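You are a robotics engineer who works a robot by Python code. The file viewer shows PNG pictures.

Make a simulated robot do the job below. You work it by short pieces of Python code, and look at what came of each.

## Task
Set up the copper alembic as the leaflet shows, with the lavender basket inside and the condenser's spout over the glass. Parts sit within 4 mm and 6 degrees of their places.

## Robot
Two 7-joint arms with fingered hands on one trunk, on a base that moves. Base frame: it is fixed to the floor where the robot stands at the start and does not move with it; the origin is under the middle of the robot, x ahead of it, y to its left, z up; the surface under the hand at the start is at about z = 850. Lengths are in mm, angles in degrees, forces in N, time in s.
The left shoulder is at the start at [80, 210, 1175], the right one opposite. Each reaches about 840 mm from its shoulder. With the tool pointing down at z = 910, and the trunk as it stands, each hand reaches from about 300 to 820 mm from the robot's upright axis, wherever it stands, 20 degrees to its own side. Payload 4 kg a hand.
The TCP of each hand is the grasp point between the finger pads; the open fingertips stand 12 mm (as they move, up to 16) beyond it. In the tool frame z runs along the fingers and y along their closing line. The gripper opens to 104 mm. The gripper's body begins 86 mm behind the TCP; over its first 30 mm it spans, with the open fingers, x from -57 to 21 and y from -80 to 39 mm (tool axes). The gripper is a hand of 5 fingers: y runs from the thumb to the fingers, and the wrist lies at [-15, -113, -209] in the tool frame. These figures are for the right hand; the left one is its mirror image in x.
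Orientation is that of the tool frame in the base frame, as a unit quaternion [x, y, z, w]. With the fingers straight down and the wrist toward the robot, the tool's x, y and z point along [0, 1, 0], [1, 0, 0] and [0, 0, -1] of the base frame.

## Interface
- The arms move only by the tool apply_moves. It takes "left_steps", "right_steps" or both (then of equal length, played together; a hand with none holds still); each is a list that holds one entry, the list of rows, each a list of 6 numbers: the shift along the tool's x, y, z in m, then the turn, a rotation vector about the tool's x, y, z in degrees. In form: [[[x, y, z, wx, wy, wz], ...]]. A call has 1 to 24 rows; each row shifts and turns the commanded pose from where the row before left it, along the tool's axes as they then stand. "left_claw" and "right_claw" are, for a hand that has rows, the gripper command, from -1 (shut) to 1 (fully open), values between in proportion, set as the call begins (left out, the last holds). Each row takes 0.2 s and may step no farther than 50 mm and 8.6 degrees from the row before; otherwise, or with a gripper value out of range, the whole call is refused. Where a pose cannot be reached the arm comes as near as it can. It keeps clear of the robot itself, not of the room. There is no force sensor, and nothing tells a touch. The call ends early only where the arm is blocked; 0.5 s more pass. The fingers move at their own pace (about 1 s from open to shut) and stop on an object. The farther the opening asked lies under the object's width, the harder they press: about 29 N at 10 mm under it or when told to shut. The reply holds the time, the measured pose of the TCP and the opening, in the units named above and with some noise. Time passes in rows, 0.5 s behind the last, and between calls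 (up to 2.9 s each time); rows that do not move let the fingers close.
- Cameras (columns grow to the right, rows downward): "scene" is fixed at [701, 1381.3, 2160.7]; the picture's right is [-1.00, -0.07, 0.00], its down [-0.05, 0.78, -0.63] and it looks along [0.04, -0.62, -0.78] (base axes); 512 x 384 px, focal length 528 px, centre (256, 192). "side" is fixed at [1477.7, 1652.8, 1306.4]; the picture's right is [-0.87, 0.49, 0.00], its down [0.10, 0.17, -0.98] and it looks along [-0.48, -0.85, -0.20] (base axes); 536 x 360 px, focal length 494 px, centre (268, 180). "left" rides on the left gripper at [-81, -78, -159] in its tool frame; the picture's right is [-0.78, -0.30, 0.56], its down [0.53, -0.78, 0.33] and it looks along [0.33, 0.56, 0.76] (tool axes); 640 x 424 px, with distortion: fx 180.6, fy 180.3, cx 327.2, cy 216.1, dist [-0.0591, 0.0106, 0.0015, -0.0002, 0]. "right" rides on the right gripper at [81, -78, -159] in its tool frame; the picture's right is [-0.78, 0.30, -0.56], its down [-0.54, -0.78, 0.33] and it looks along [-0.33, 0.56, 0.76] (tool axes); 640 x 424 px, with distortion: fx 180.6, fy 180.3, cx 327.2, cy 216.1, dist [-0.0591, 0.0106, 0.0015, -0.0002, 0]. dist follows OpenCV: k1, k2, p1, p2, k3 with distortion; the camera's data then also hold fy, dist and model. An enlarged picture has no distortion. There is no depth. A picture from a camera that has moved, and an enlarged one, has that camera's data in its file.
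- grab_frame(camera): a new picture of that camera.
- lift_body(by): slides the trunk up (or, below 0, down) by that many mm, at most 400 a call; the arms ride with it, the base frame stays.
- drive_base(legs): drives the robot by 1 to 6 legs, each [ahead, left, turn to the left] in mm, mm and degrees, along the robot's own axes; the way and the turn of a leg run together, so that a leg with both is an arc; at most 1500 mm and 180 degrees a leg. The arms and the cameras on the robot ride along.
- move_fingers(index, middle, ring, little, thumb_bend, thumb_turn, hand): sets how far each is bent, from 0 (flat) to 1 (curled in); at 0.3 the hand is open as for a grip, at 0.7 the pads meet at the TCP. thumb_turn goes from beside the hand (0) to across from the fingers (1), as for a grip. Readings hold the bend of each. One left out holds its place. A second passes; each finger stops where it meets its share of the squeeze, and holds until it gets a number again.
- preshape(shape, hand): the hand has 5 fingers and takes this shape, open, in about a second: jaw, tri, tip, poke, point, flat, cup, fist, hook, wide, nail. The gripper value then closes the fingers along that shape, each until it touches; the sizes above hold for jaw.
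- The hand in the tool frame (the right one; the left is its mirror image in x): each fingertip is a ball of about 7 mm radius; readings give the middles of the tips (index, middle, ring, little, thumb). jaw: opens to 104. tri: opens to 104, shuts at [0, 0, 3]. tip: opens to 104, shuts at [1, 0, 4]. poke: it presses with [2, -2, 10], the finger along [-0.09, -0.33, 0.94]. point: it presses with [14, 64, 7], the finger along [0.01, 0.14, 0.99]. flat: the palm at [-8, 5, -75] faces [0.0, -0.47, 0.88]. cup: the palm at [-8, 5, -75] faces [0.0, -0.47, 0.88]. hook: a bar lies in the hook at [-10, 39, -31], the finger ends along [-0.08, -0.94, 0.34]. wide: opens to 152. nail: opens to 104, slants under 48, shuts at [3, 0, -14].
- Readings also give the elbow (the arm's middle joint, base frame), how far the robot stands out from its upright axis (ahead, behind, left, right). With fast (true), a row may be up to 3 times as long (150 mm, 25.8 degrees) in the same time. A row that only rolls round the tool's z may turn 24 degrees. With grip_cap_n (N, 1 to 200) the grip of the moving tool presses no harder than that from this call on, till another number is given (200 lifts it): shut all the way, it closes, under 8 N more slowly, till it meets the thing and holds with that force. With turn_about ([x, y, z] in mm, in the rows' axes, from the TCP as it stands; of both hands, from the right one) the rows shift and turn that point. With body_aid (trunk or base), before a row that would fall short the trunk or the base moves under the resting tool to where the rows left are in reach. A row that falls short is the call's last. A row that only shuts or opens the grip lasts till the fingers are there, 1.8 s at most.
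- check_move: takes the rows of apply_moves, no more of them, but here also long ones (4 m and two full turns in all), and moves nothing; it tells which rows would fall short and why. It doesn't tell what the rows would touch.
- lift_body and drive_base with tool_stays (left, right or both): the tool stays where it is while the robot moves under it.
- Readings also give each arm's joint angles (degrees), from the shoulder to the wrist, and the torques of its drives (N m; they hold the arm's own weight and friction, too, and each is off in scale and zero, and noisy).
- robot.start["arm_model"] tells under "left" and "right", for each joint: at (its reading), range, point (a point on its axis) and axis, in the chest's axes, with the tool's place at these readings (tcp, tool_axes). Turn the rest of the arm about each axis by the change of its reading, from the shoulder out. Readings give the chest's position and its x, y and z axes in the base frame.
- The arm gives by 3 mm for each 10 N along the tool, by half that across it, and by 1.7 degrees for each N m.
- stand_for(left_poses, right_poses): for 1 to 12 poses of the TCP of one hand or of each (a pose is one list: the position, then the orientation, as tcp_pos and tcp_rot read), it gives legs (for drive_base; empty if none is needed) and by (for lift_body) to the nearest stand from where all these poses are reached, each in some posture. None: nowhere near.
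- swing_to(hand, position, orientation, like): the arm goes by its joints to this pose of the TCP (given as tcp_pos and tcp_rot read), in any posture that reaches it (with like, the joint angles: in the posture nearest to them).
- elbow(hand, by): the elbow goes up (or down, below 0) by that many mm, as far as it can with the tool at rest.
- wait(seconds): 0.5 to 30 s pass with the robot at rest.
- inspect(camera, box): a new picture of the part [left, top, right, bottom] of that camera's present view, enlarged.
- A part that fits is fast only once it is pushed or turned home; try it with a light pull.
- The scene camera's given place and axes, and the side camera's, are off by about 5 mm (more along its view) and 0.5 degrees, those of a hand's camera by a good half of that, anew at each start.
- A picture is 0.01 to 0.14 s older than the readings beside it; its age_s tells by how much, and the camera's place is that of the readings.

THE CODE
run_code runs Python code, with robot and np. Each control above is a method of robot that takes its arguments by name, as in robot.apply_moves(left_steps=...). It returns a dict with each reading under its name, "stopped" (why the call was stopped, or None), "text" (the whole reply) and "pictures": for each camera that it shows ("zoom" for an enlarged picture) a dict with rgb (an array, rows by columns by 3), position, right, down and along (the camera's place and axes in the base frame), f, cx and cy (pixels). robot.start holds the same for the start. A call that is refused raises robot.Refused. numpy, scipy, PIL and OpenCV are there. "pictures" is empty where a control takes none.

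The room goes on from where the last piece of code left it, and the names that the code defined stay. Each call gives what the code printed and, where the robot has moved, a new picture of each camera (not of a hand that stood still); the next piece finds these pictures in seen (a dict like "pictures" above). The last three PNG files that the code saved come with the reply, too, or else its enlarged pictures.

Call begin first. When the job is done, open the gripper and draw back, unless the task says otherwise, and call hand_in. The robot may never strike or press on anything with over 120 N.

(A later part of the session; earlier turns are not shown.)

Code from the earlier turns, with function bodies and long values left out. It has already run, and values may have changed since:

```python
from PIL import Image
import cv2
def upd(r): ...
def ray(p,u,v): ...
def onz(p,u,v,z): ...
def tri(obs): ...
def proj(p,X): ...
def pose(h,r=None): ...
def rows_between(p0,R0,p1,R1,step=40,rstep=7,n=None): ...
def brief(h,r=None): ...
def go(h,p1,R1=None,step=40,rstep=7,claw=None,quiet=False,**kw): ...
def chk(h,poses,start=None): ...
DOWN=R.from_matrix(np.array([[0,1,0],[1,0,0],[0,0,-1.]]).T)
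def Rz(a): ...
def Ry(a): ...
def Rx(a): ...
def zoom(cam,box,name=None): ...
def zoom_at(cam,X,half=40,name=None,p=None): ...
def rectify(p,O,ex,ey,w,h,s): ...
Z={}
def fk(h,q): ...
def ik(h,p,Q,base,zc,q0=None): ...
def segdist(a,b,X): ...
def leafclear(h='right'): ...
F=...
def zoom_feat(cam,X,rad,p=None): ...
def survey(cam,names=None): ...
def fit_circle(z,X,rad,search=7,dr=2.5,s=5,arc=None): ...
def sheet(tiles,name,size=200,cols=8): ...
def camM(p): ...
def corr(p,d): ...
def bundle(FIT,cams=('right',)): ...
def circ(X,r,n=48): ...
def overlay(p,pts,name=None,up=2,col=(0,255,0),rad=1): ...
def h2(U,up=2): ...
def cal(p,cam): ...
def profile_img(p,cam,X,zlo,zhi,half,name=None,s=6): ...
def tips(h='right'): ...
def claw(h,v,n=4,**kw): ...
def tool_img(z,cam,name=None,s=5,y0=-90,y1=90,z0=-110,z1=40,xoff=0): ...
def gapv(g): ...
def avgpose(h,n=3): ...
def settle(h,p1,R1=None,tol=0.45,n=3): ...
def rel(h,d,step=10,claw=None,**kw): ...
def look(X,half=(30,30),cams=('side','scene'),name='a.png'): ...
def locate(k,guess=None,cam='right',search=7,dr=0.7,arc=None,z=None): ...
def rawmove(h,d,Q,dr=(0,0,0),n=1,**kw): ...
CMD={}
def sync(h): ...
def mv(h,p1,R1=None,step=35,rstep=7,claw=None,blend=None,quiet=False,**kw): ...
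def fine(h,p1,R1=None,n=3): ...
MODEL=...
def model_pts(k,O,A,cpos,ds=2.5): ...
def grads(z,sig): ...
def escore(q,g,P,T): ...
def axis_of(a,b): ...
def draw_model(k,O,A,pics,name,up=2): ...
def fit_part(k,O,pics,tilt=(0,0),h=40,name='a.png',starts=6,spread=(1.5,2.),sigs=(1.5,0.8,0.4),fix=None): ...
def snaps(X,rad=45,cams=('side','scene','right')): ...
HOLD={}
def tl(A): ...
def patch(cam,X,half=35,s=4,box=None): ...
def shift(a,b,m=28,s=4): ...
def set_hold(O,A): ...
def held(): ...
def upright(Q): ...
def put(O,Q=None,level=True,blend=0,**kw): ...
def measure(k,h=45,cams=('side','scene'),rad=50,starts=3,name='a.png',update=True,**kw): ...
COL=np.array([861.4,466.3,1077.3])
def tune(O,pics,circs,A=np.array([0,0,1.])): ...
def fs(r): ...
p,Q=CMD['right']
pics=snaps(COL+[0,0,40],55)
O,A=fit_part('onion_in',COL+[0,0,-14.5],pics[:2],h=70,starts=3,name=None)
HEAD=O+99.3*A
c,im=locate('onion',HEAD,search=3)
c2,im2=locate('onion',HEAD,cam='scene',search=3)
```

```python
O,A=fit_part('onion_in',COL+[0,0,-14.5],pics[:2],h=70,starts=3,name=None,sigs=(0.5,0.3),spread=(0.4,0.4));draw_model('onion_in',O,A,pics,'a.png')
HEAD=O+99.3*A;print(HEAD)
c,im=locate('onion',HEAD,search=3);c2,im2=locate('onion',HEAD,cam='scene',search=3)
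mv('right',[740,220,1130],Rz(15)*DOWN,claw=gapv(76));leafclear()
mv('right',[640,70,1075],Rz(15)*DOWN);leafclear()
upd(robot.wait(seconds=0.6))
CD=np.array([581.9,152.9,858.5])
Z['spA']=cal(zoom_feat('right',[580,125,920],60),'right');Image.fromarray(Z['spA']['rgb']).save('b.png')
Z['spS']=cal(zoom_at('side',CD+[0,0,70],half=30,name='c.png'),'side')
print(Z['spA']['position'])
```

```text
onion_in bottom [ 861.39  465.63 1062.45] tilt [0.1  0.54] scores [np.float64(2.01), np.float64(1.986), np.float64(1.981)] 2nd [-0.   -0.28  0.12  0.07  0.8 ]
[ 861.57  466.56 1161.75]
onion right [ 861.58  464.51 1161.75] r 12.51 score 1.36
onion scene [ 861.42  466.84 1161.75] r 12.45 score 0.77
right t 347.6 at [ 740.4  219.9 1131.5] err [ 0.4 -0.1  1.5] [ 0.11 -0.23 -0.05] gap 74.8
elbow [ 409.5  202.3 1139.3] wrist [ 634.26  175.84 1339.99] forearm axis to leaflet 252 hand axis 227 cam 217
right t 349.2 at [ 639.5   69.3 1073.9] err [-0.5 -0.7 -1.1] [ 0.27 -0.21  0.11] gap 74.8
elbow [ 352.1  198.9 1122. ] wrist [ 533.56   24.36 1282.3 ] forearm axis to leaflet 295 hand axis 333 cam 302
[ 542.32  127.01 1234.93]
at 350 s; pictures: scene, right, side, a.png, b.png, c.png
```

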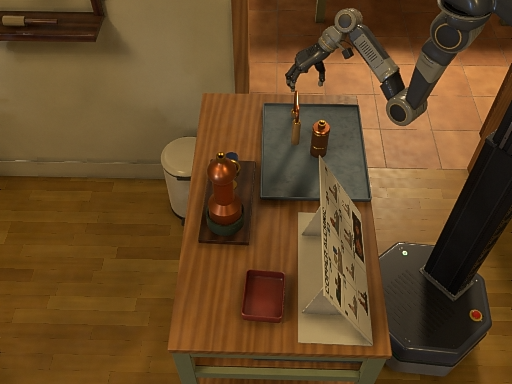

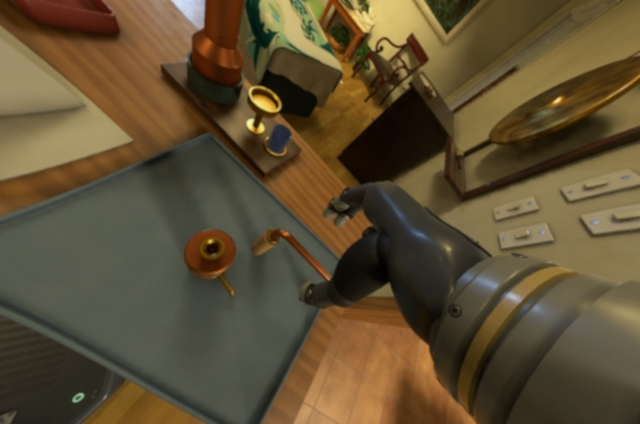

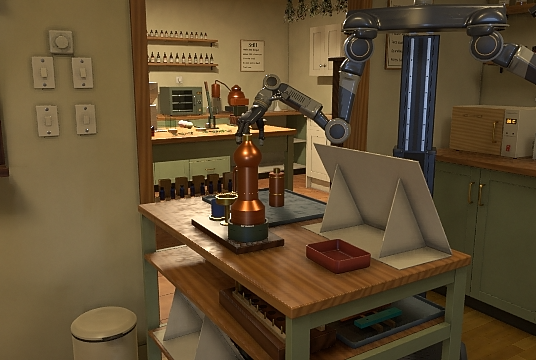

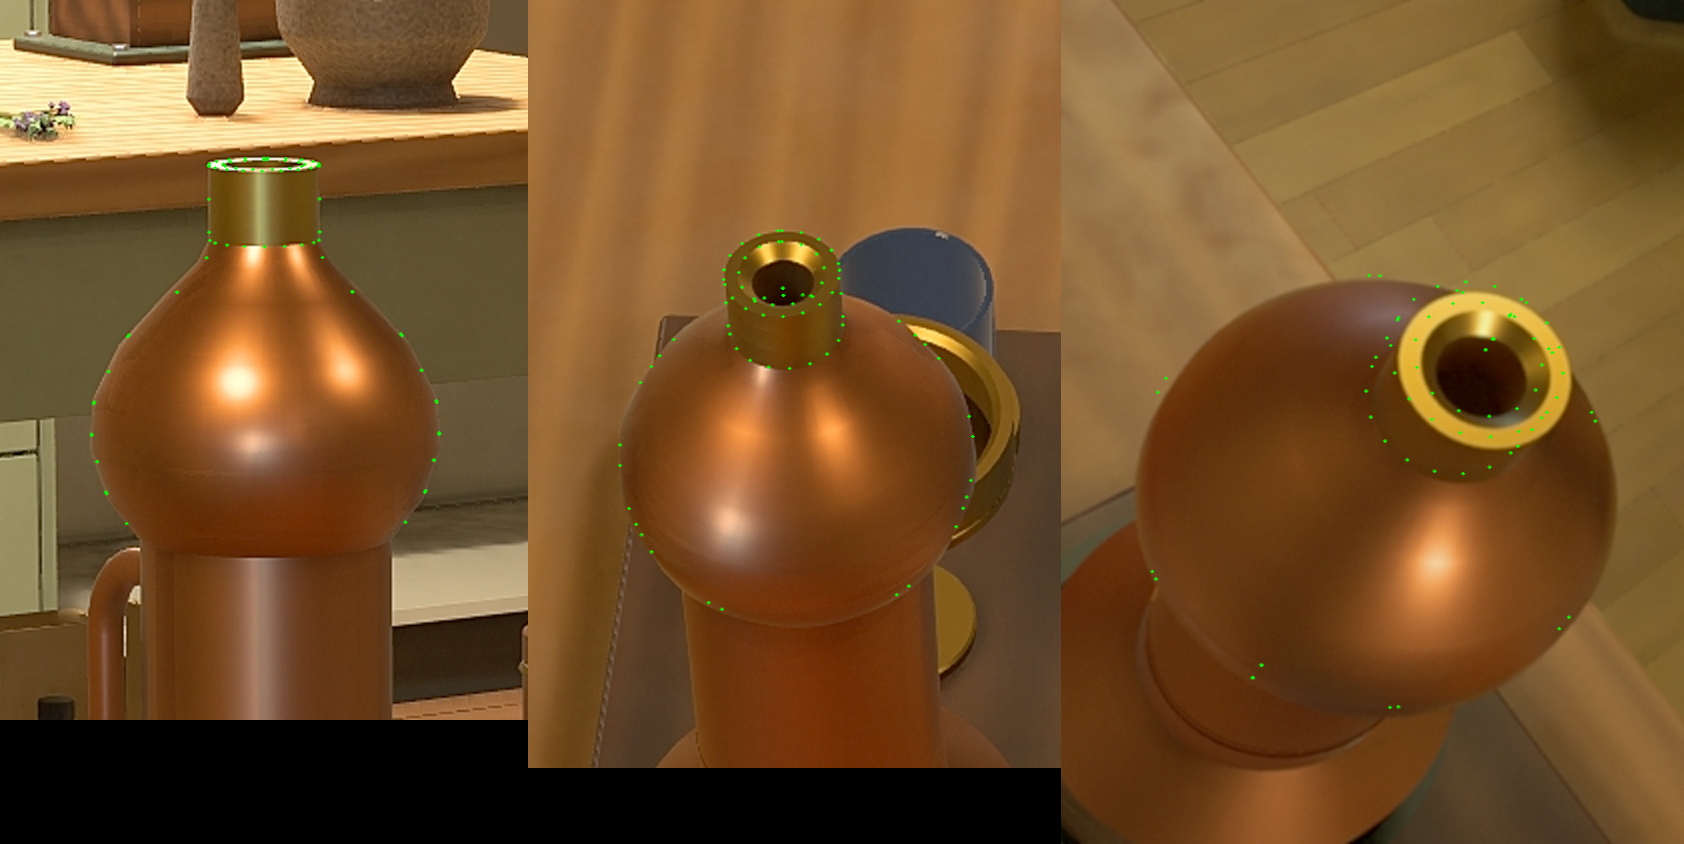

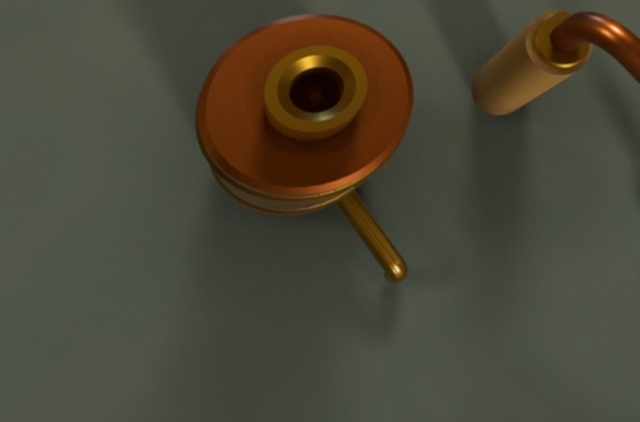

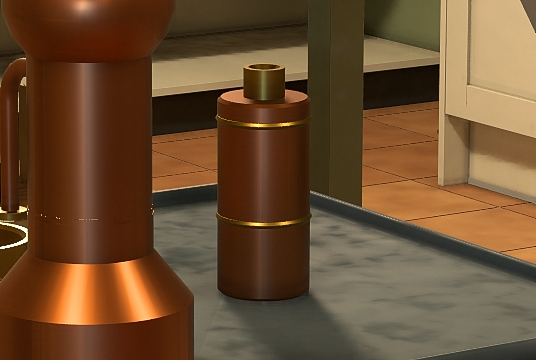

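```python
HEAD=np.array([861.5,466.6,1161.8])
qa=Z['spA'];qb=cal(Z['pipeA'],'right');qc=cal(Z['r0_mid'],'right')
E,e=tri([(qa,396,270),(qb,142,151),(qc,329,164)]);print('elbow',E,e,'az',np.degrees(np.arctan2(*(E-CD)[1::-1])),np.linalg.norm((E-CD)[:2]))
print('tip',onz(qb,158,153,885),onz(qb,158,153,880))
print('wanted az',np.degrees(np.arctan2(F['ring'][1]-F['holder'][1],F['ring'][0]-F['holder'][0])),np.hypot(F['ring'][1]-F['holder'][1],F['ring'][0]-F['holder'][0]), 'line az',np.degrees(np.arctan2(F['ring'][1]-F['heater'][1],F['ring'][0]-F['heater'][0])))
pics=snaps(CD+[0,0,70],75)
cs=tune(CD,pics[:2],[(1,27.7,'front'),(138.5,12.5,'full'),(138.5,9.3,'full'),(120.5,26,'full'),(118.5,28,'front')])
MODEL['cond']=dict(sil=[(3,27.9),(45,27.9),None,(53,27.9),(104,27.9),None,(126,12.5),(138,12.5)],circ=cs)
O,A=fit_part('cond',CD,pics[:2],h=70,starts=2,name=None,sigs=(0.8,0.4));draw_model('cond',O,A,pics,'a.png')
L=90;im=rectify(qa,[CD[0]-L,CD[1]+L*0.6,E[2]],[1,0,0],[0,-1,0],2*L,1.6*L,4).copy()
for az in(-100,-95,-90,-85,-80):
    for r_ in(40,55,70,85): cv2.circle(im,(int((L+r_*np.cos(np.radians(az)))*4),int((0.6*L-r_*np.sin(np.radians(az)))*4)),1,(0,255,0),-1)
Image.fromarray(im).save('b.png')
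```

```text
elbow [569.6   88.   882.49] [1.52 1.41 0.77] az -100.73301535356042 66.05314269854775
tip [574.96  83.82 885.  ] [573.71  84.3  880.  ]
wanted az -89.65018529313028 68.0999746998058 line az -89.57082672979398
1 27.7 front -> 0.75 26.7 2.08
138.5 12.5 full -> 138.25 12.25 2.62
138.5 9.3 full -> 138.75 9.3 3.29
120.5 26 full -> 120.5 26.0 2.91
118.5 28 front -> 121.0 26.75 2.59
cond bottom [581.88 151.78 858.27] tilt [0.01 0.21] scores [np.float64(2.744), np.float64(2.744)] 2nd [ 0.01 -0.   -0.02 -0.01 -0.  ]
at 350 s; pictures: a.png, b.png
```

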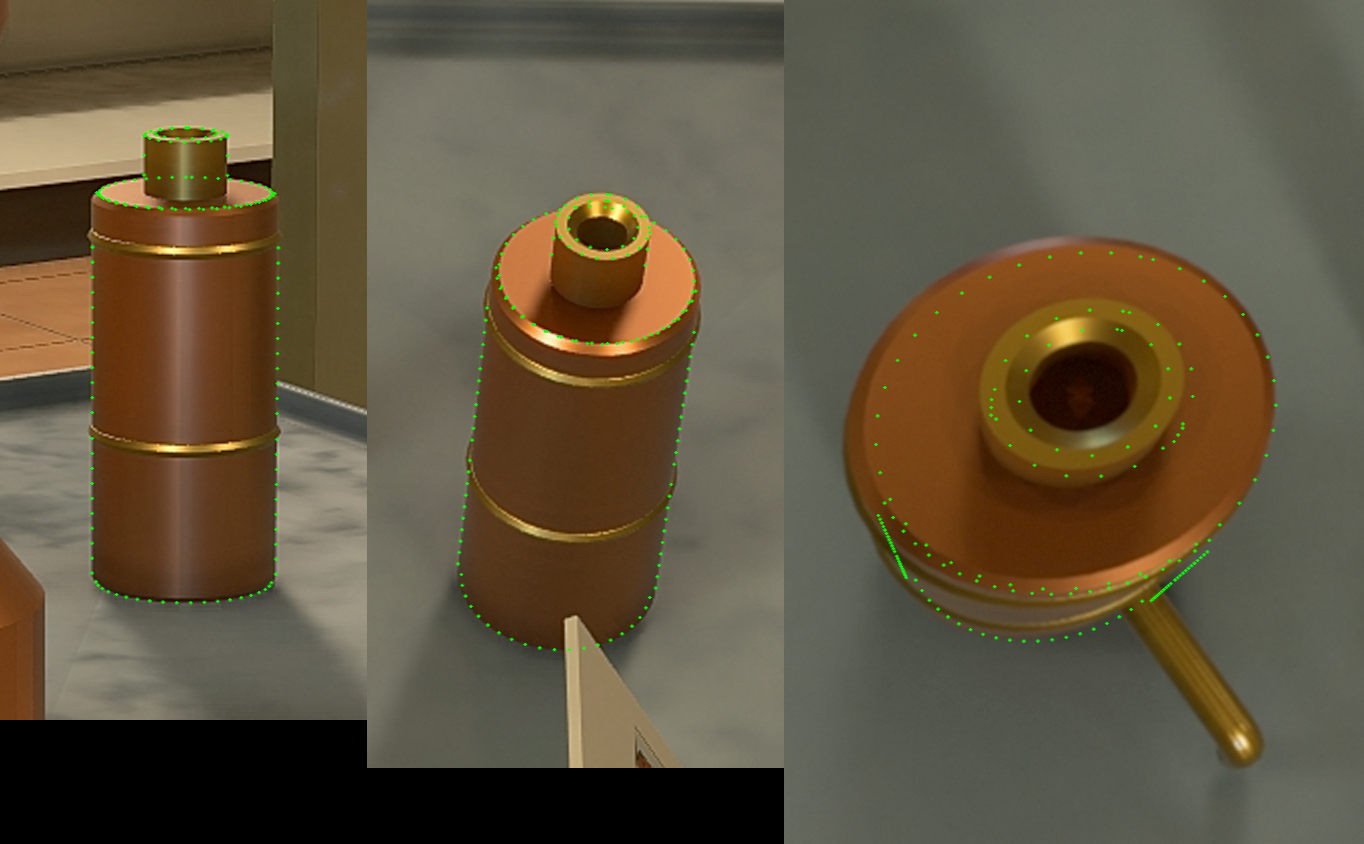

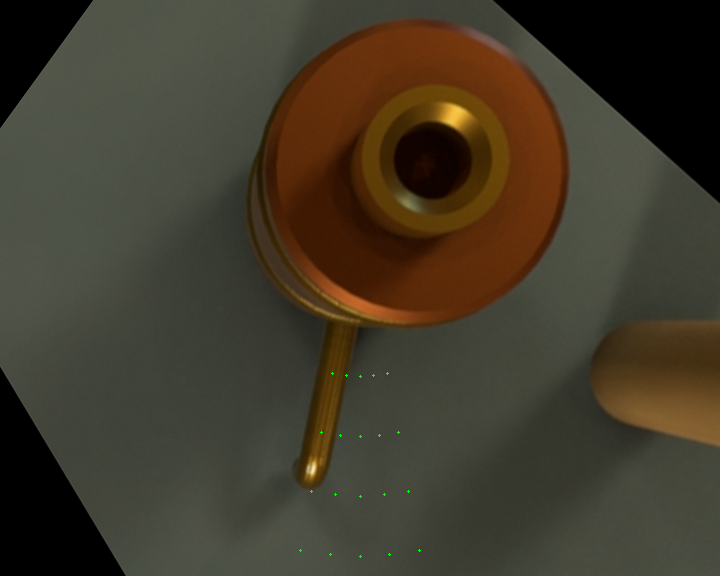

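```python
MODEL['cond']['circ']=cs[:4]
QT=Rz(5)*DOWN
G=np.array([581.9,152.4,958.5])
mv('right',G+[0,0,110],QT,step=20,blend=0.4)
mv('right',G+[0,0,55],QT,step=12,blend=0.3)
upd(robot.wait(seconds=2))
c,im=locate('cond',cam='scene');c2,im2=locate('cond')
assert np.linalg.norm(c[:2]-G[:2])<2.5
mv('right',G+[0,0,25],QT,step=10,blend=0.2)
c,im=locate('cond',cam='scene')
assert np.linalg.norm(c[:2]-G[:2])<2.5
mv('right',G,QT,step=7,blend=0.2)
claw('right',gapv(62),n=3,grip_cap_n=20);tips()
claw('right',-1,n=6,grip_cap_n=20);tips();brief('right')
set_hold([581.9,152.4,858.5],[0,0,1]);HOLD['S']=CMD['right'][1].inv().apply(Rz(-100.5).apply([1,0,0]))
mv('right',G+[0,0,18],QT,step=4,blend=0);tips()
O,A,pics=measure('cond',h=95,rad=70,starts=2,sigs=(1,0.4),spread=(0.7,1))
z=zoom('right',[255,195,385,315],'b.png')
```

```text
right t 351.9 at [ 581.3  153.3 1069.3] err [-0.6  0.9  0.8] [-0.42  0.23  0.19] gap 74.8
right t 353.4 at [ 580.9  150.8 1013.1] err [-1.  -1.6 -0.4] [-0.25  0.07 -0.22] gap 74.8
cond scene [581.78 152.83 996.96] r 12.56 score 1.04
cond right [581.24 153.37 996.96] r 12.45 score 0.58
right t 356.4 at [580.9 152.4 982.5] err [-1.  0. -1.] [-0.09  0.24 -0.06] gap 74.8
cond scene [581.79 152.82 996.96] r 12.56 score 1.02
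right t 357.7 at [580.9 154.2 956.1] err [-1.   1.8 -2.4] [-0.09  0.24 -0.22] gap 74.8
gap 61.0 bend [0.46, 0.46, 0.95, 0.96, 0.47, 1.0] tips [[9.9, 37.9, 3.2], [-9.5, 37.7, 4.6], [-25.1, -6.8, -56.2], [-36.1, -9.0, -62.0], [0.4, -39.0, 3.7]]
gap 45.7 bend [0.51, 0.5, 1.0, 1.0, 0.55, 1.0] tips [[9.3, 30.8, 4.1], [-8.5, 33.3, 3.7], [-24.7, -5.4, -65.3], [-35.4, -6.4, -70.3], [0.5, -30.6, 3.1]]
right t 361.0 pos [581.2 154.4 956.3] rot [0.676, 0.737, -0.003, -0.001] gap 45.7 stopped None J [70.8, -14.4, 1.8, 107.9, 22.8, -63.6, -39.4]
in tool [-0.35  0.25 99.52] [-0.0, -0.001, -1.0]
right t 362.3 at [583.1 152.5 975.9] err [ 1.2  0.1 -0.6] [-0.09  0.24 -0.22] gap 45.3
gap 45.3 bend [0.51, 0.5, 1.0, 1.0, 0.55, 1.0] tips [[9.3, 30.8, 4.1], [-9.7, 32.3, 4.3], [-25.1, -4.3, -65.7], [-37.3, -4.9, -70.3], [0.5, -30.6, 3.1]]
predicted [582.18 152.07 876.98] [-0.05 -0.02]
cond bottom [582.73 151.52 876.27] tilt [ 0.19 -0.46] scores [np.float64(2.321), np.float64(2.32)] 2nd [-0.01 -0.    0.06  0.    0.08]
in tool [ -0.95   0.75 100.23] [-0.008, 0.003, -1.0]
at 363 s; pictures: scene, right, side, a.png, b.png
```

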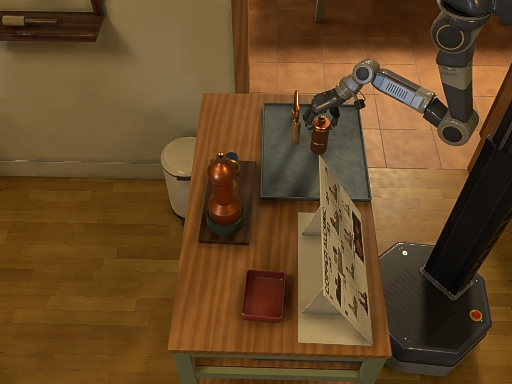

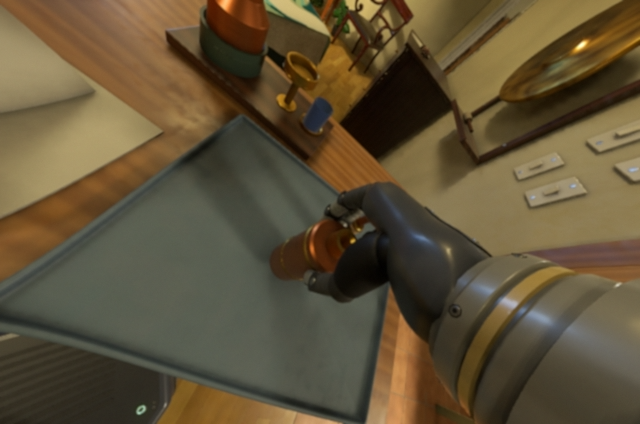

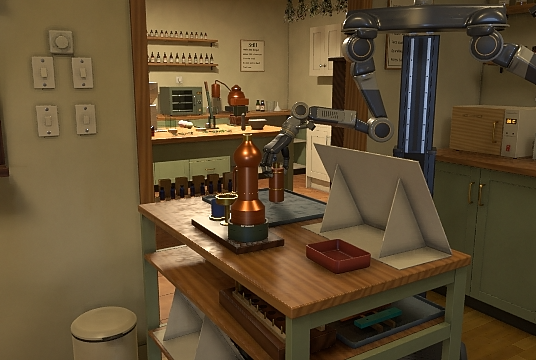

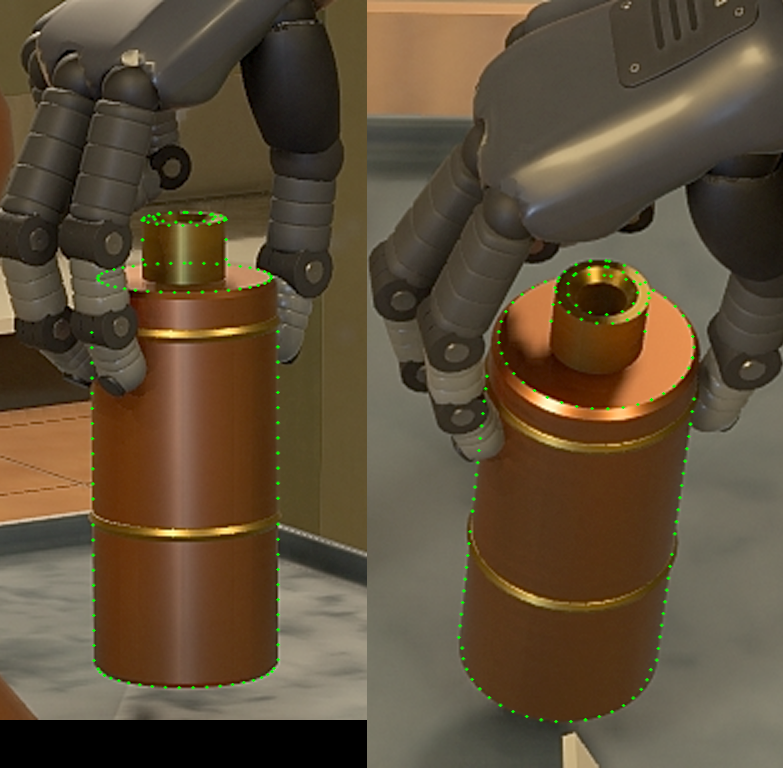

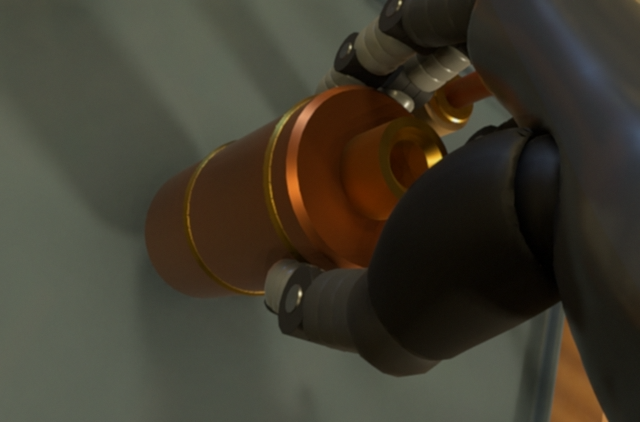

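```python
def spaz():
    s_=CMD['right'][1].apply(HOLD['S']);return np.degrees(np.arctan2(s_[1],s_[0]))
put([582,160,1030],step=18,blend=0.3)
put([760,250,1030],step=22,blend=0.3);leafclear()
put([790,250,1020],Rz(-45-spaz())*CMD['right'][1],step=20,rstep=5,blend=0.3);leafclear();tips();print(spaz())
O,A,pics=measure('cond',h=95,rad=80,starts=2,sigs=(1,0.4),spread=(0.7,1),name=None)
sv=CMD['right'][1].apply(HOLD['S'])
pts=[O+A*24+sv*66]+[O+A*h_+sv*68 for h_ in (10,14)]
for q,nm in zip(pics,'ab'): overlay(q,[np.array(pts),model_pts('cond',O,A,q['position'],ds=5)[0]],nm+'.png')
```

```text
right t 365.2 at [ 582.4  161.5 1130. ] err [ 1.55 -0.18 -0.21] [-0.02  0.   -0.22] gap 44.9
right t 367.8 at [ 759.2  252.  1129.7] err [ 0.35  0.31 -0.51] [ 0.14  0.01 -0.15] gap 44.8
elbow [ 415.8  206.  1141.9] wrist [ 647.2   228.79 1338.49] forearm axis to leaflet 230 hand axis 211 cam 201
right t 371.2 at [ 788.3  251.2 1120.2] err [ 0.34  1.19 -0.01] [ 0.16  0.23 -0.36] gap 44.1
elbow [ 479.6  169.1 1183. ] wrist [ 744.05  145.58 1328.91] forearm axis to leaflet 262 hand axis 239 cam 252
gap 44.1 bend [0.51, 0.5, 1.0, 1.0, 0.55, 1.0] tips [[8.4, 31.3, 4.3], [-8.8, 32.8, 4.9], [-25.1, -4.3, -65.7], [-37.3, -4.9, -70.3], [0.5, -30.6, 3.1]]
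-45.10912633965101
predicted [ 789.98  250.44 1019.99] [ 0.07 -0.05]
cond bottom [ 788.08  250.48 1020.64] tilt [ 1.45 -0.33] scores [np.float64(1.362), np.float64(1.362)] 2nd [-0.01  0.   -0.   -0.01 -0.03]
in tool [ 0.72 -0.15 99.56] [-0.032, 0.01, -0.999]
at 372 s; pictures: scene, right, side, a.png, b.png
```

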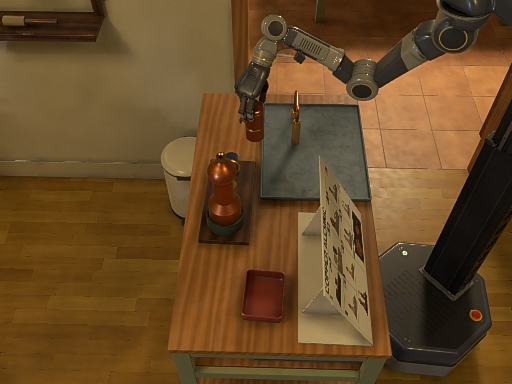

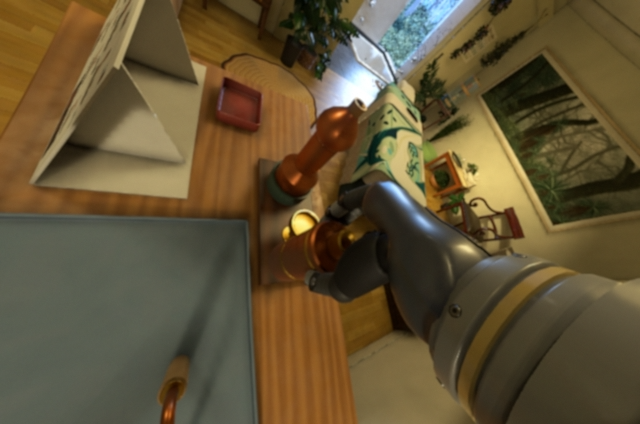

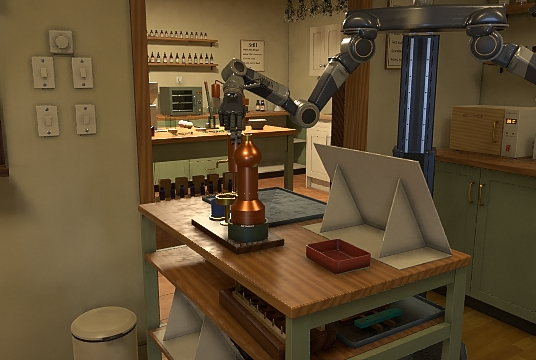

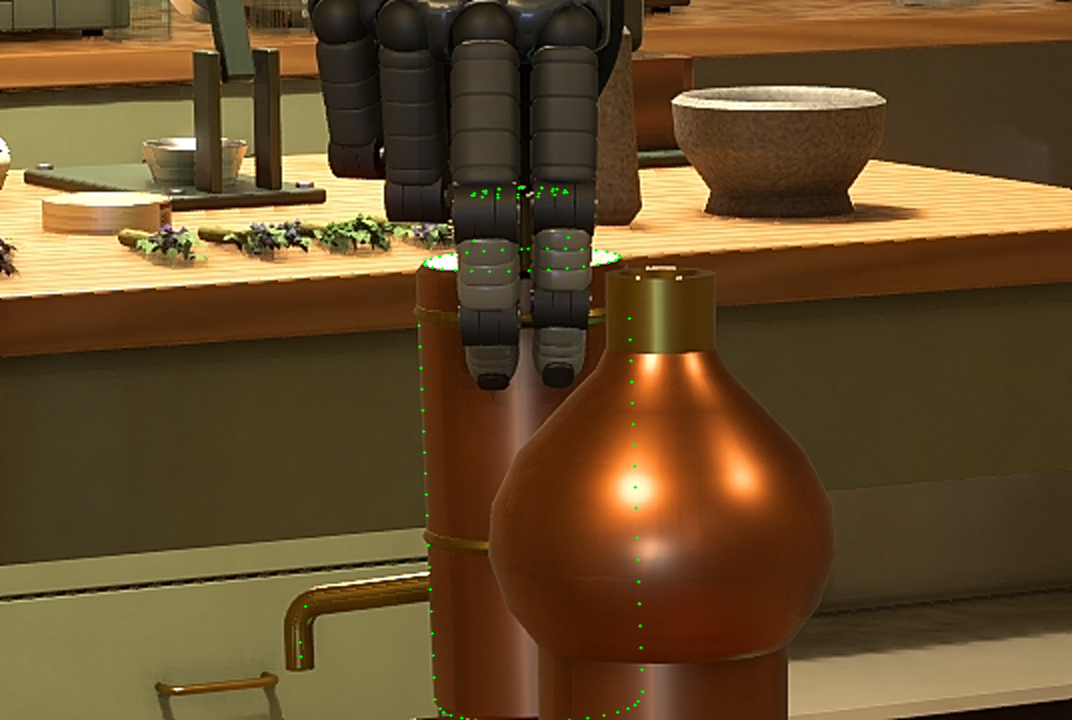

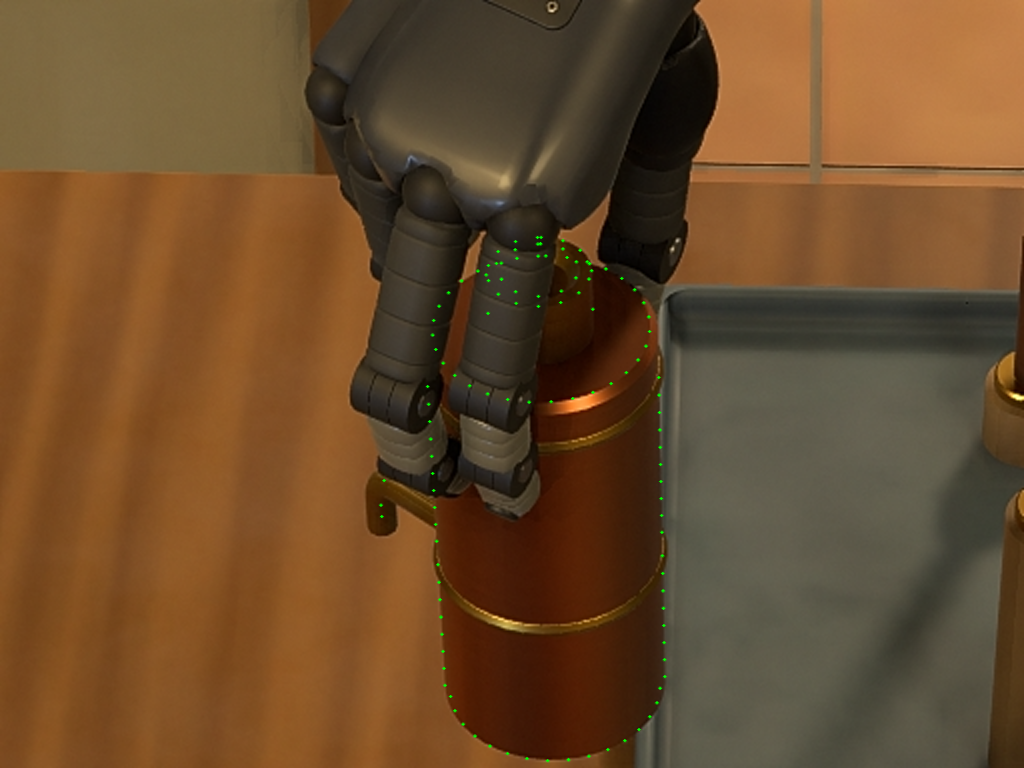

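```python
HOLDR=np.array([F['holder'][0],F['holder'][1],962.3])
put([820,280,1020],Rz(-89.6-spaz())*CMD['right'][1],step=20,rstep=5,blend=0.3);print(spaz())
put(HOLDR+[0,0,50],step=15,blend=0.3)
O,A,pics=measure('cond',h=95,rad=80,starts=3,sigs=(1,0.4),spread=(1,1),name='b.png')
put(HOLDR+[0,0,10],step=8,blend=0);print(spaz());tips()
O,A,pics=measure('cond',h=70,rad=85,starts=3,sigs=(0.8,0.4),spread=(0.7,0.7))
z=cal(zoom('right',[235,205,345,305]),'right');overlay(z,[model_pts('cond',O,A,z['position'],ds=3)[0],circ(F['holder'],34.1,48)],'c.png')
```

```text
right t 374.1 at [ 818.8  282.8 1119.3] err [ 0.29  0.71 -0.23] [-0.03 -0.31  0.25] gap 44.1
-89.54160710407432
right t 375.6 at [ 861.5  332.7 1112.4] err [ 0.31 -0.21  0.57] [ 0.04 -0.22  0.17] gap 44.1
predicted [ 862.89  330.78 1012.47] [-0.07 -0.01]
cond bottom [ 862.73  332.28 1011.1 ] tilt [-0.05 -0.75] scores [np.float64(1.825), np.float64(1.823), np.float64(1.823)] 2nd [-0.04 -0.11 -0.02 -0.01 -0.  ]
in tool [  2.25   0.1  100.89] [-0.044, 0.007, -0.999]
right t 377.6 at [ 860.6  331.7 1074.3] err [-0.71 -1.02  1.11] [ 0.34 -0.01  0.27] gap 43.9
-89.48742434169633
gap 43.9 bend [0.51, 0.51, 1.0, 1.0, 0.55, 0.99] tips [[9.6, 30.9, 4.7], [-9.6, 32.2, 4.6], [-25.1, -4.3, -65.7], [-37.3, -4.9, -70.3], [2.2, -31.3, 2.7]]
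predicted [862.68 330.82 972.3 ] [0. 0.]
cond bottom [862.07 332.78 973.01] tilt [-0.17 -0.67] scores [np.float64(1.801), np.float64(1.799), np.float64(1.794)] 2nd [-0.01 -0.16 -0.02  0.05  0.18]
in tool [  4.26   0.05 100.09] [-0.054, 0.001, -0.999]
at 378 s; pictures: scene, right, side, b.png, a.png, c.png
```

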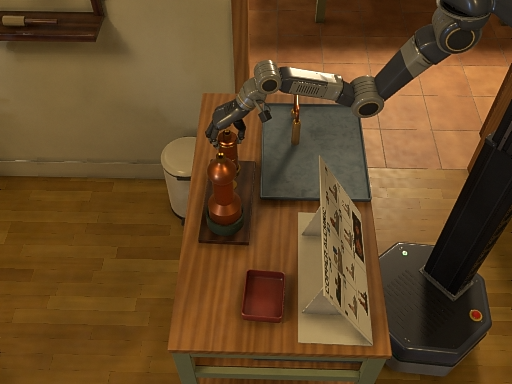

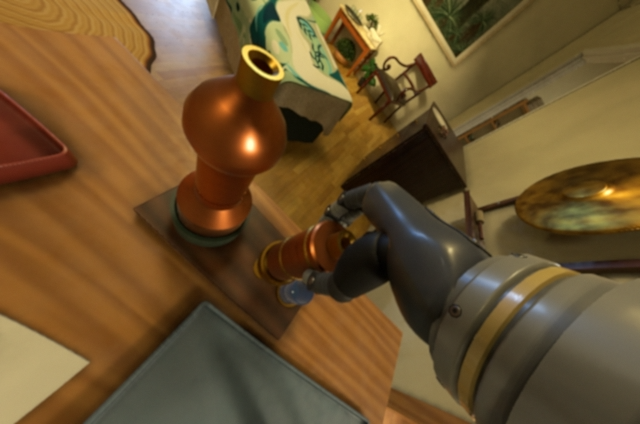

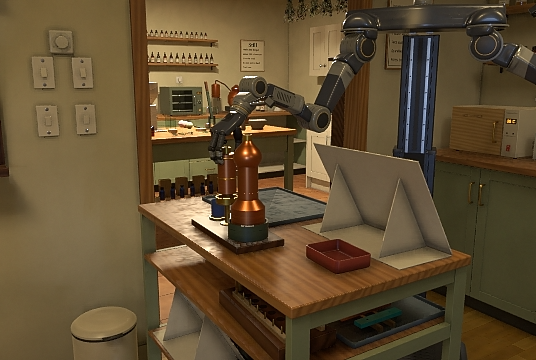

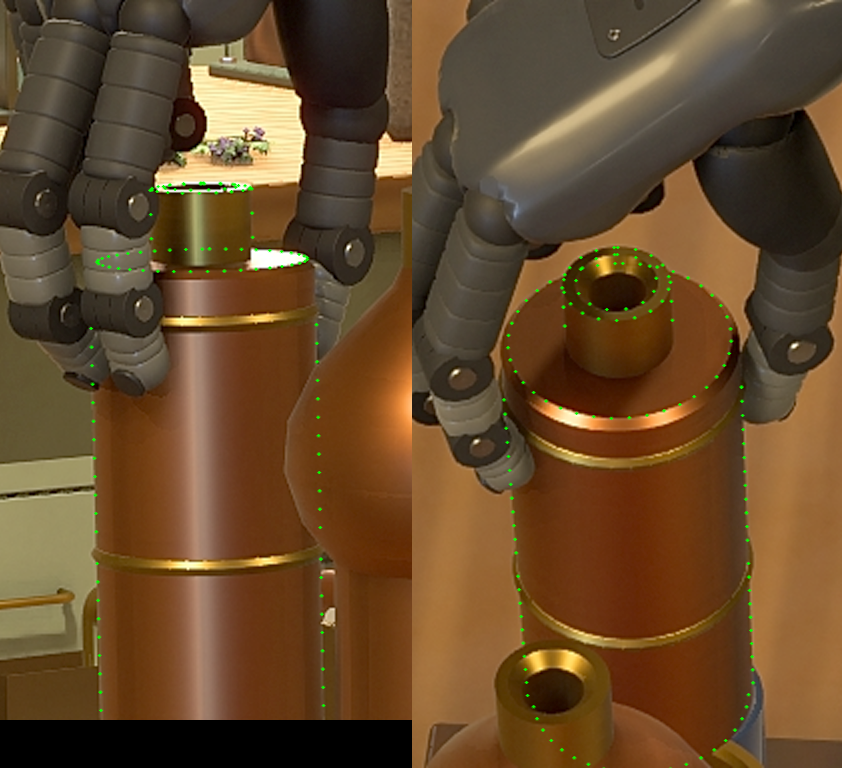

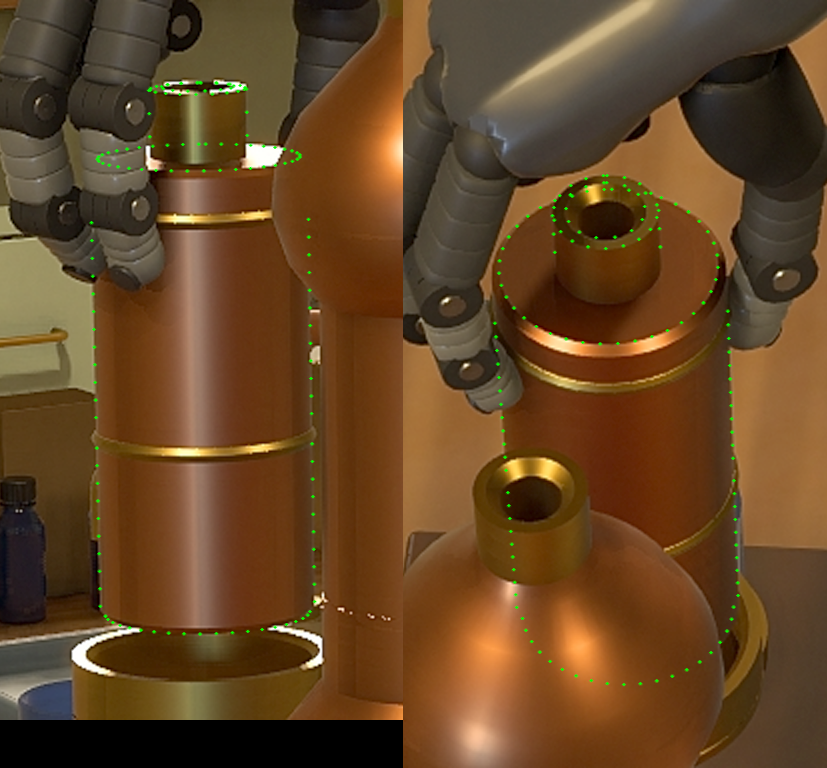

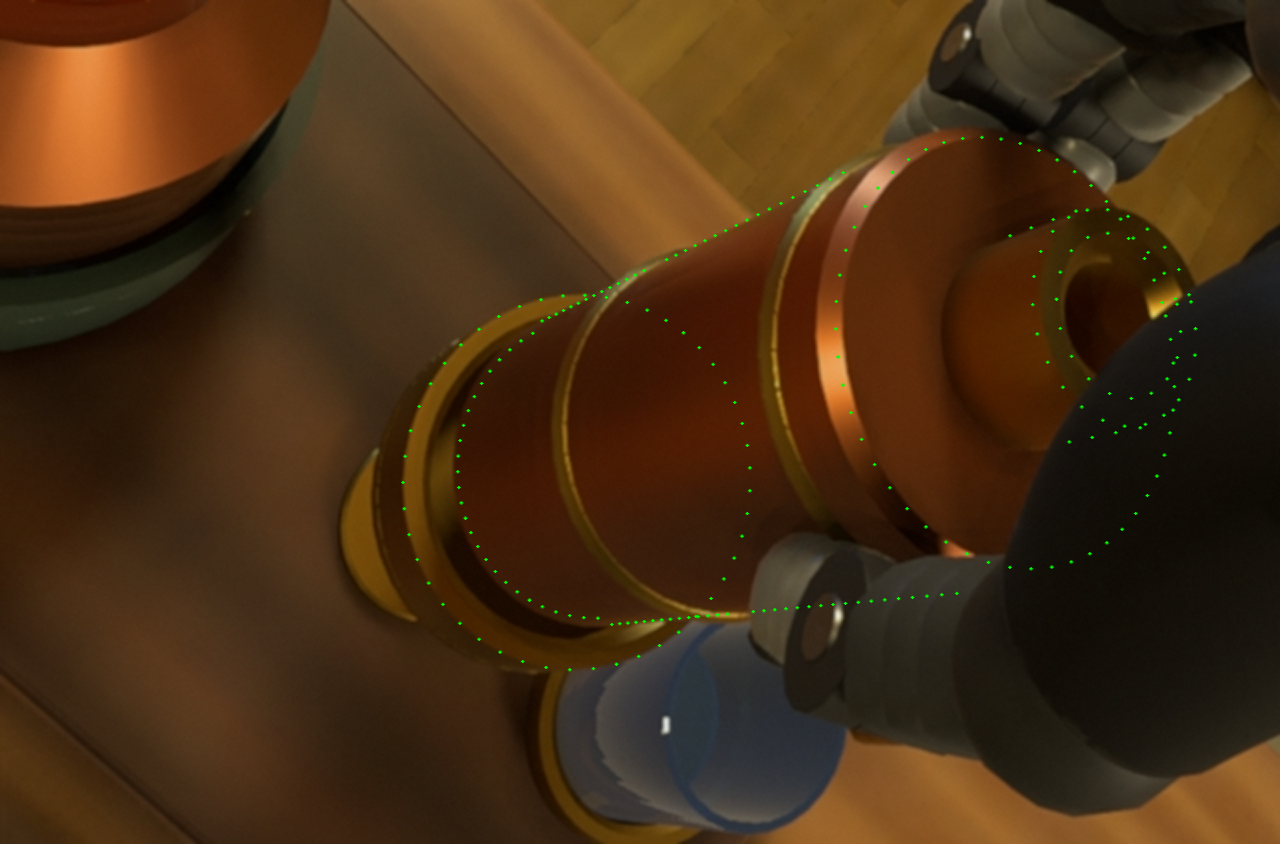

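```python
put(HOLDR+[0,0,5],level=False,step=3)
O,A,pics=measure('cond',h=70,rad=85,starts=2,sigs=(0.8,0.4),spread=(0.7,0.7),name='b.png')
if np.linalg.norm(O[:2]-HOLDR[:2])<1.5:
    put(HOLDR+[0,0,-6],level=False,step=2)
    put(HOLDR+[0,0.5,-14.3],level=False,step=2);tips()
    O,A,pics=measure('cond',h=70,rad=85,starts=2,sigs=(0.8,0.4),spread=(0.7,0.7),update=False)
```

```text
right t 379.3 at [ 863.1  330.8 1067.4] err [ 1.18  0.04 -0.08] [-0.09  0.16 -0.31] gap 43.9
predicted [862.68 330.82 967.3 ] [-0.17 -0.67]
cond bottom [862.57 326.5  968.16] tilt [0.17 0.97] scores [np.float64(1.721), np.float64(1.716)] 2nd [-0.06  0.07  0.08 -0.11  0.05]
in tool [ 0.11 -1.24 99.41] [-0.029, 0.014, -0.999]
at 380 s; pictures: scene, right, side, b.png
```

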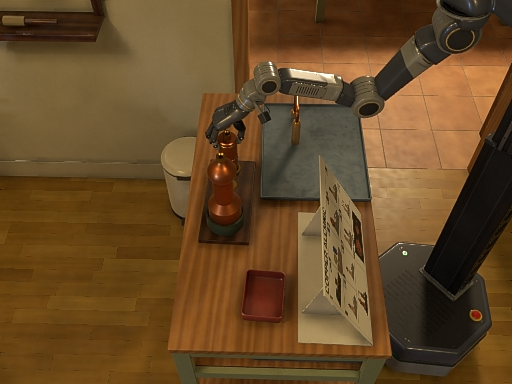

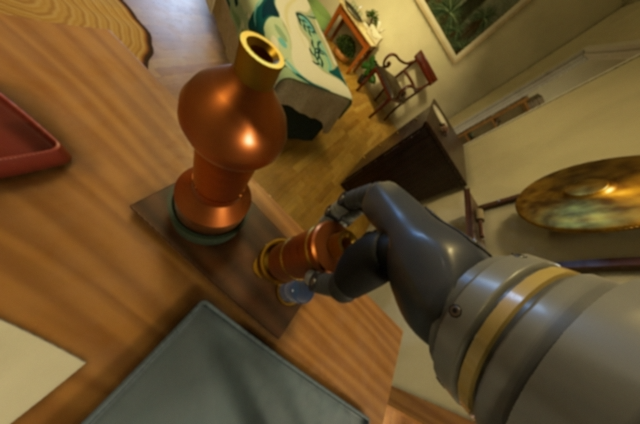

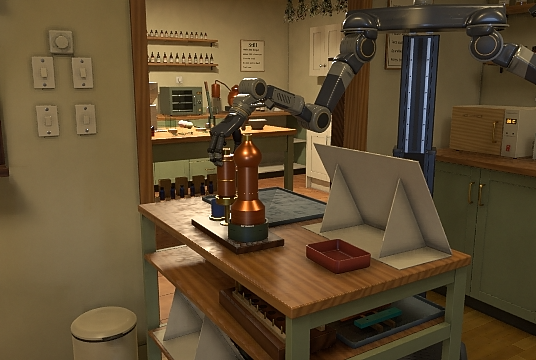

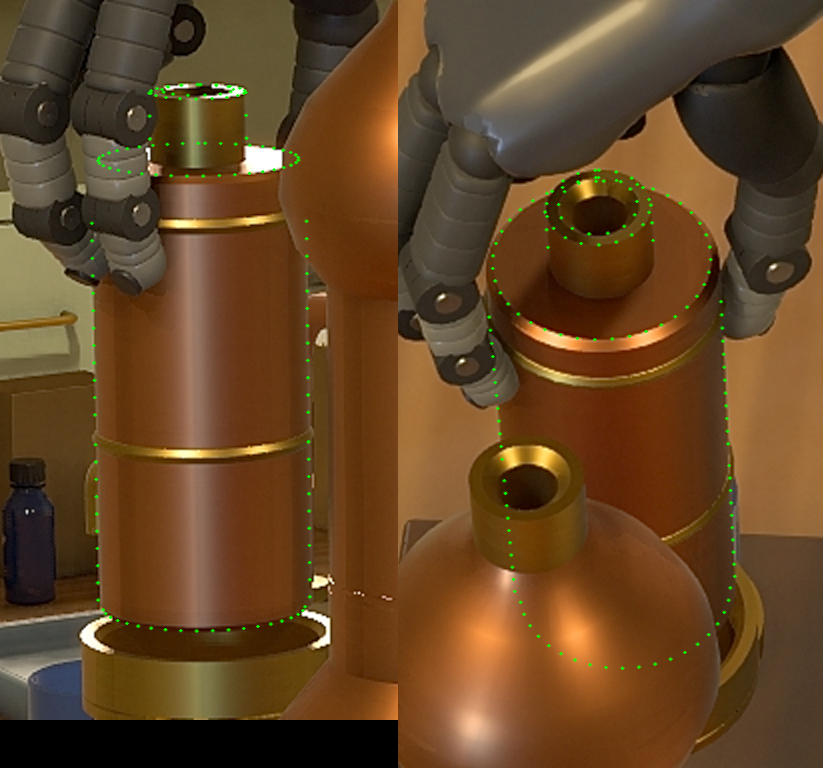

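```python
def tie(z,X,r,arc=None,search=3):
    c,rr,s_,im=fit_circle(z,X,r,search=search,dr=0.01+0.0,arc=arc)
    q=dict(z);q['position']=z['position']+(np.array(X[:3])-c);return q,np.array(X[:3])-c,rr
for i in range(4):
    upd(robot.wait(seconds=0.5+0.13*i))
    O0,A0=held();pics=snaps(O0+60*A0,85,('side','scene'))
    z=cal(zoom('right',[235,205,345,305]),'right');q,d,rr=tie(z,F['holder'][:3],34.1,arc=(60,240));print('cam fix',d,rr)
    O,A=fit_part('cond',O0,pics+[q],tl(A0),h=70,starts=1,sigs=(0.8,0.4),name=None)
overlay(q,[model_pts('cond',O,A,q['position'],ds=3)[0],circ(F['holder'],34.1,48)],'c.png');draw_model('cond',O,A,pics,'a.png')
```

```text
cam fix [-0.35 -0.37  0.  ] 33.932870268736394
cond bottom [862.24 325.96 968.11] tilt [0.34 1.06] scores [np.float64(2.094)] 2nd 
cam fix [-0.37 -0.49  0.  ] 33.92550257233105
cond bottom [862.17 325.98 968.11] tilt [0.36 1.12] scores [np.float64(2.102)] 2nd 
cam fix [-0.34 -0.51  0.  ] 33.90081860647122
cond bottom [862.26 326.09 968.1 ] tilt [0.35 1.01] scores [np.float64(2.1)] 2nd 
cam fix [-0.32 -0.48  0.  ] 33.90624692781225
cond bottom [862.21 326.1  968.1 ] tilt [0.39 1.03] scores [np.float64(2.095)] 2nd
at 383 s; pictures: scene, side, c.png, a.png
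```

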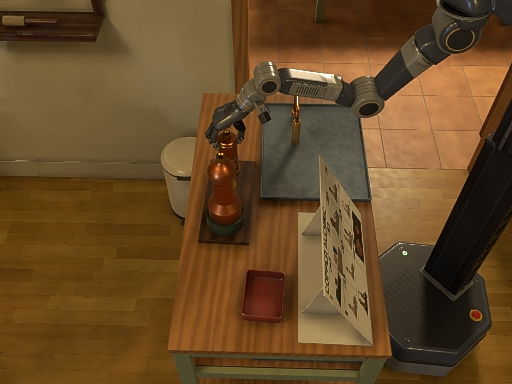

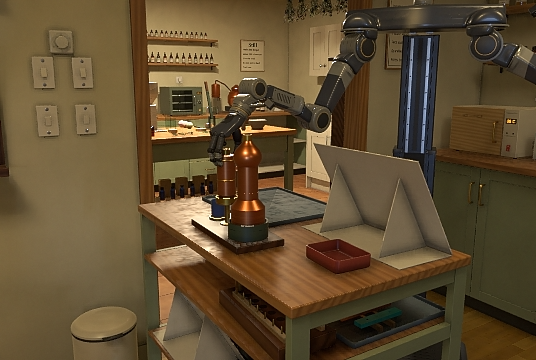

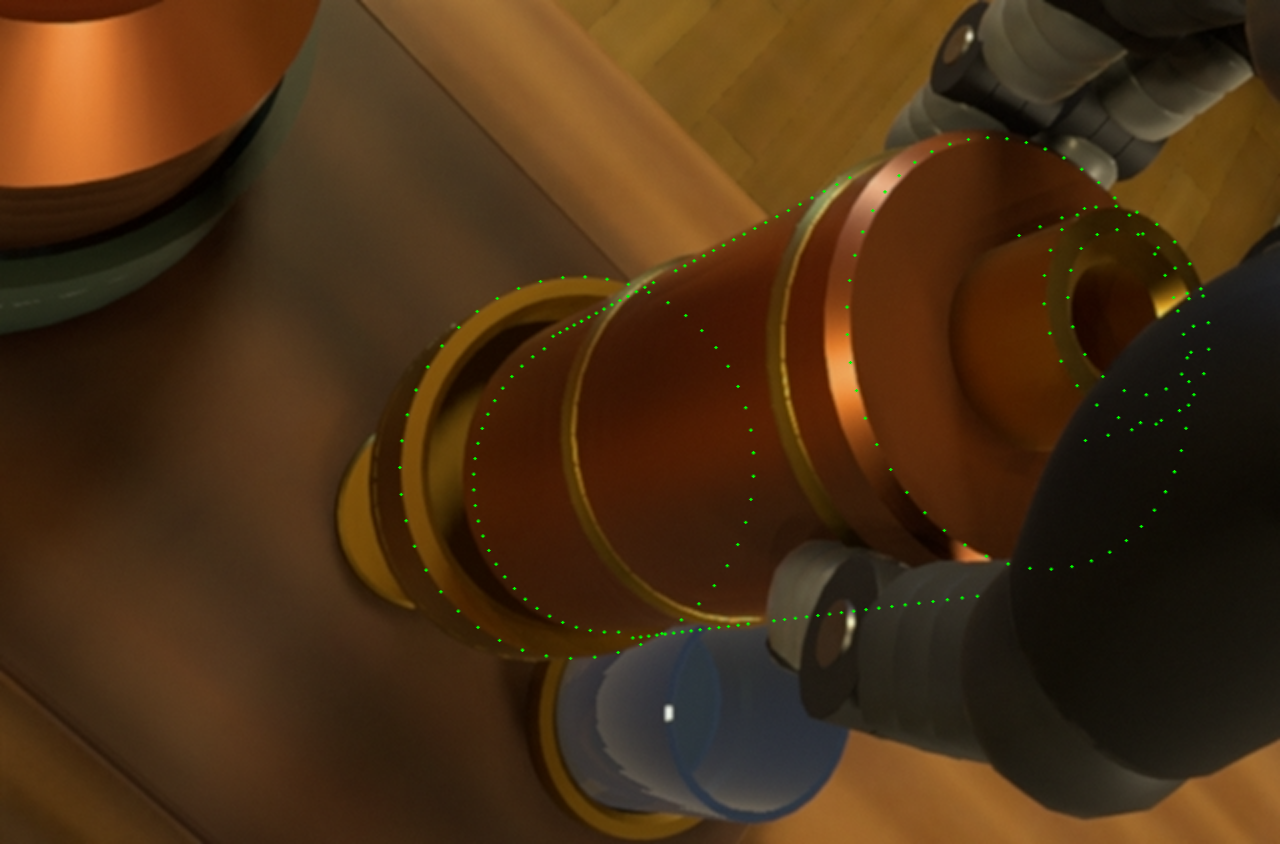

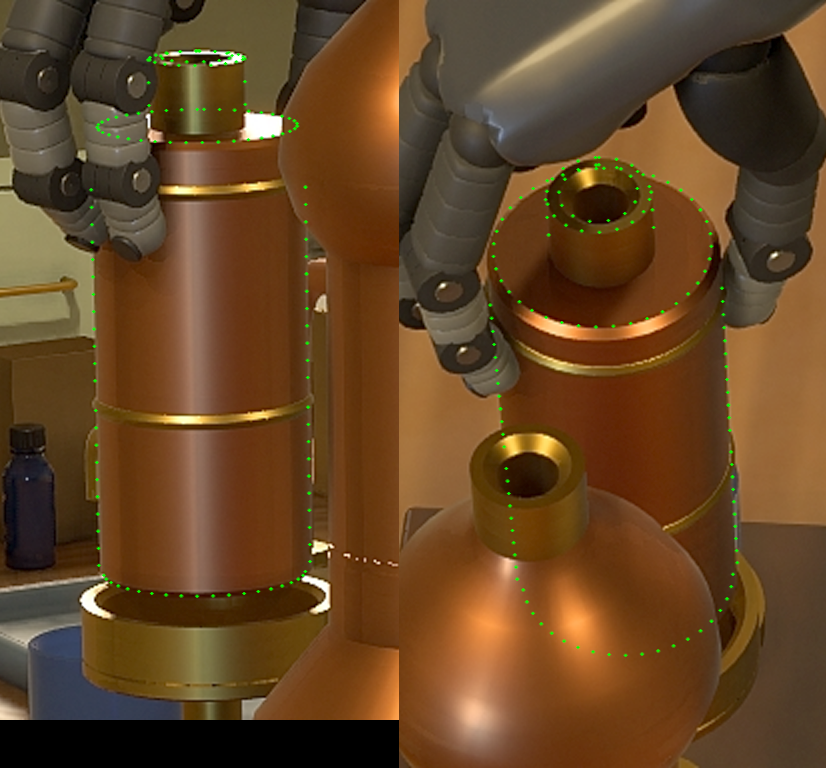

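```python
def mcond():
    upd(robot.wait(seconds=0.6))
    O0,A0=held();pics=snaps(O0+60*A0,85,('side','scene'))
    z=cal(zoom('right',[235,205,345,305]),'right');q,d,rr=tie(z,F['holder'][:3],34.1,arc=(60,240));print('cam fix',d,round(rr,2))
    O,A=fit_part('cond',O0,pics+[q],tl(A0),h=70,starts=2,sigs=(1.3,0.8,0.4),name=None,spread=(1,1))
    overlay(q,[model_pts('cond',O,A,q['position'],ds=3)[0],circ(F['holder'],34.1,48)],'c.png');draw_model('cond',O,A,pics,'a.png')
    return O,A
set_hold(O,A)
put(HOLDR+[0,-0.5,3.5],level=False,step=1.5)
O,A=mcond();set_hold(O,A);print(O-HOLDR)
```

```text
in tool [-0.18 -1.7  99.47] [-0.029, 0.018, -0.999]
right t 383.6 at [ 862.7  334.1 1065.3] err [ 0.31 -0.89  0.12] [-0.02  0.25 -0.22] gap 43.9
cam fix [-0.88 -0.23  0.  ] 33.88
cond bottom [862.53 330.49 966.04] tilt [0.5 0.9] scores [np.float64(2.03), np.float64(2.03)] 2nd [-0.   -0.06  0.01  0.03  0.04]
in tool [ 0.01 -1.79 99.23] [-0.031, 0.02, -0.999]
[-0.15 -0.33  3.74]
at 384 s; pictures: scene, right, side, c.png, a.png
```

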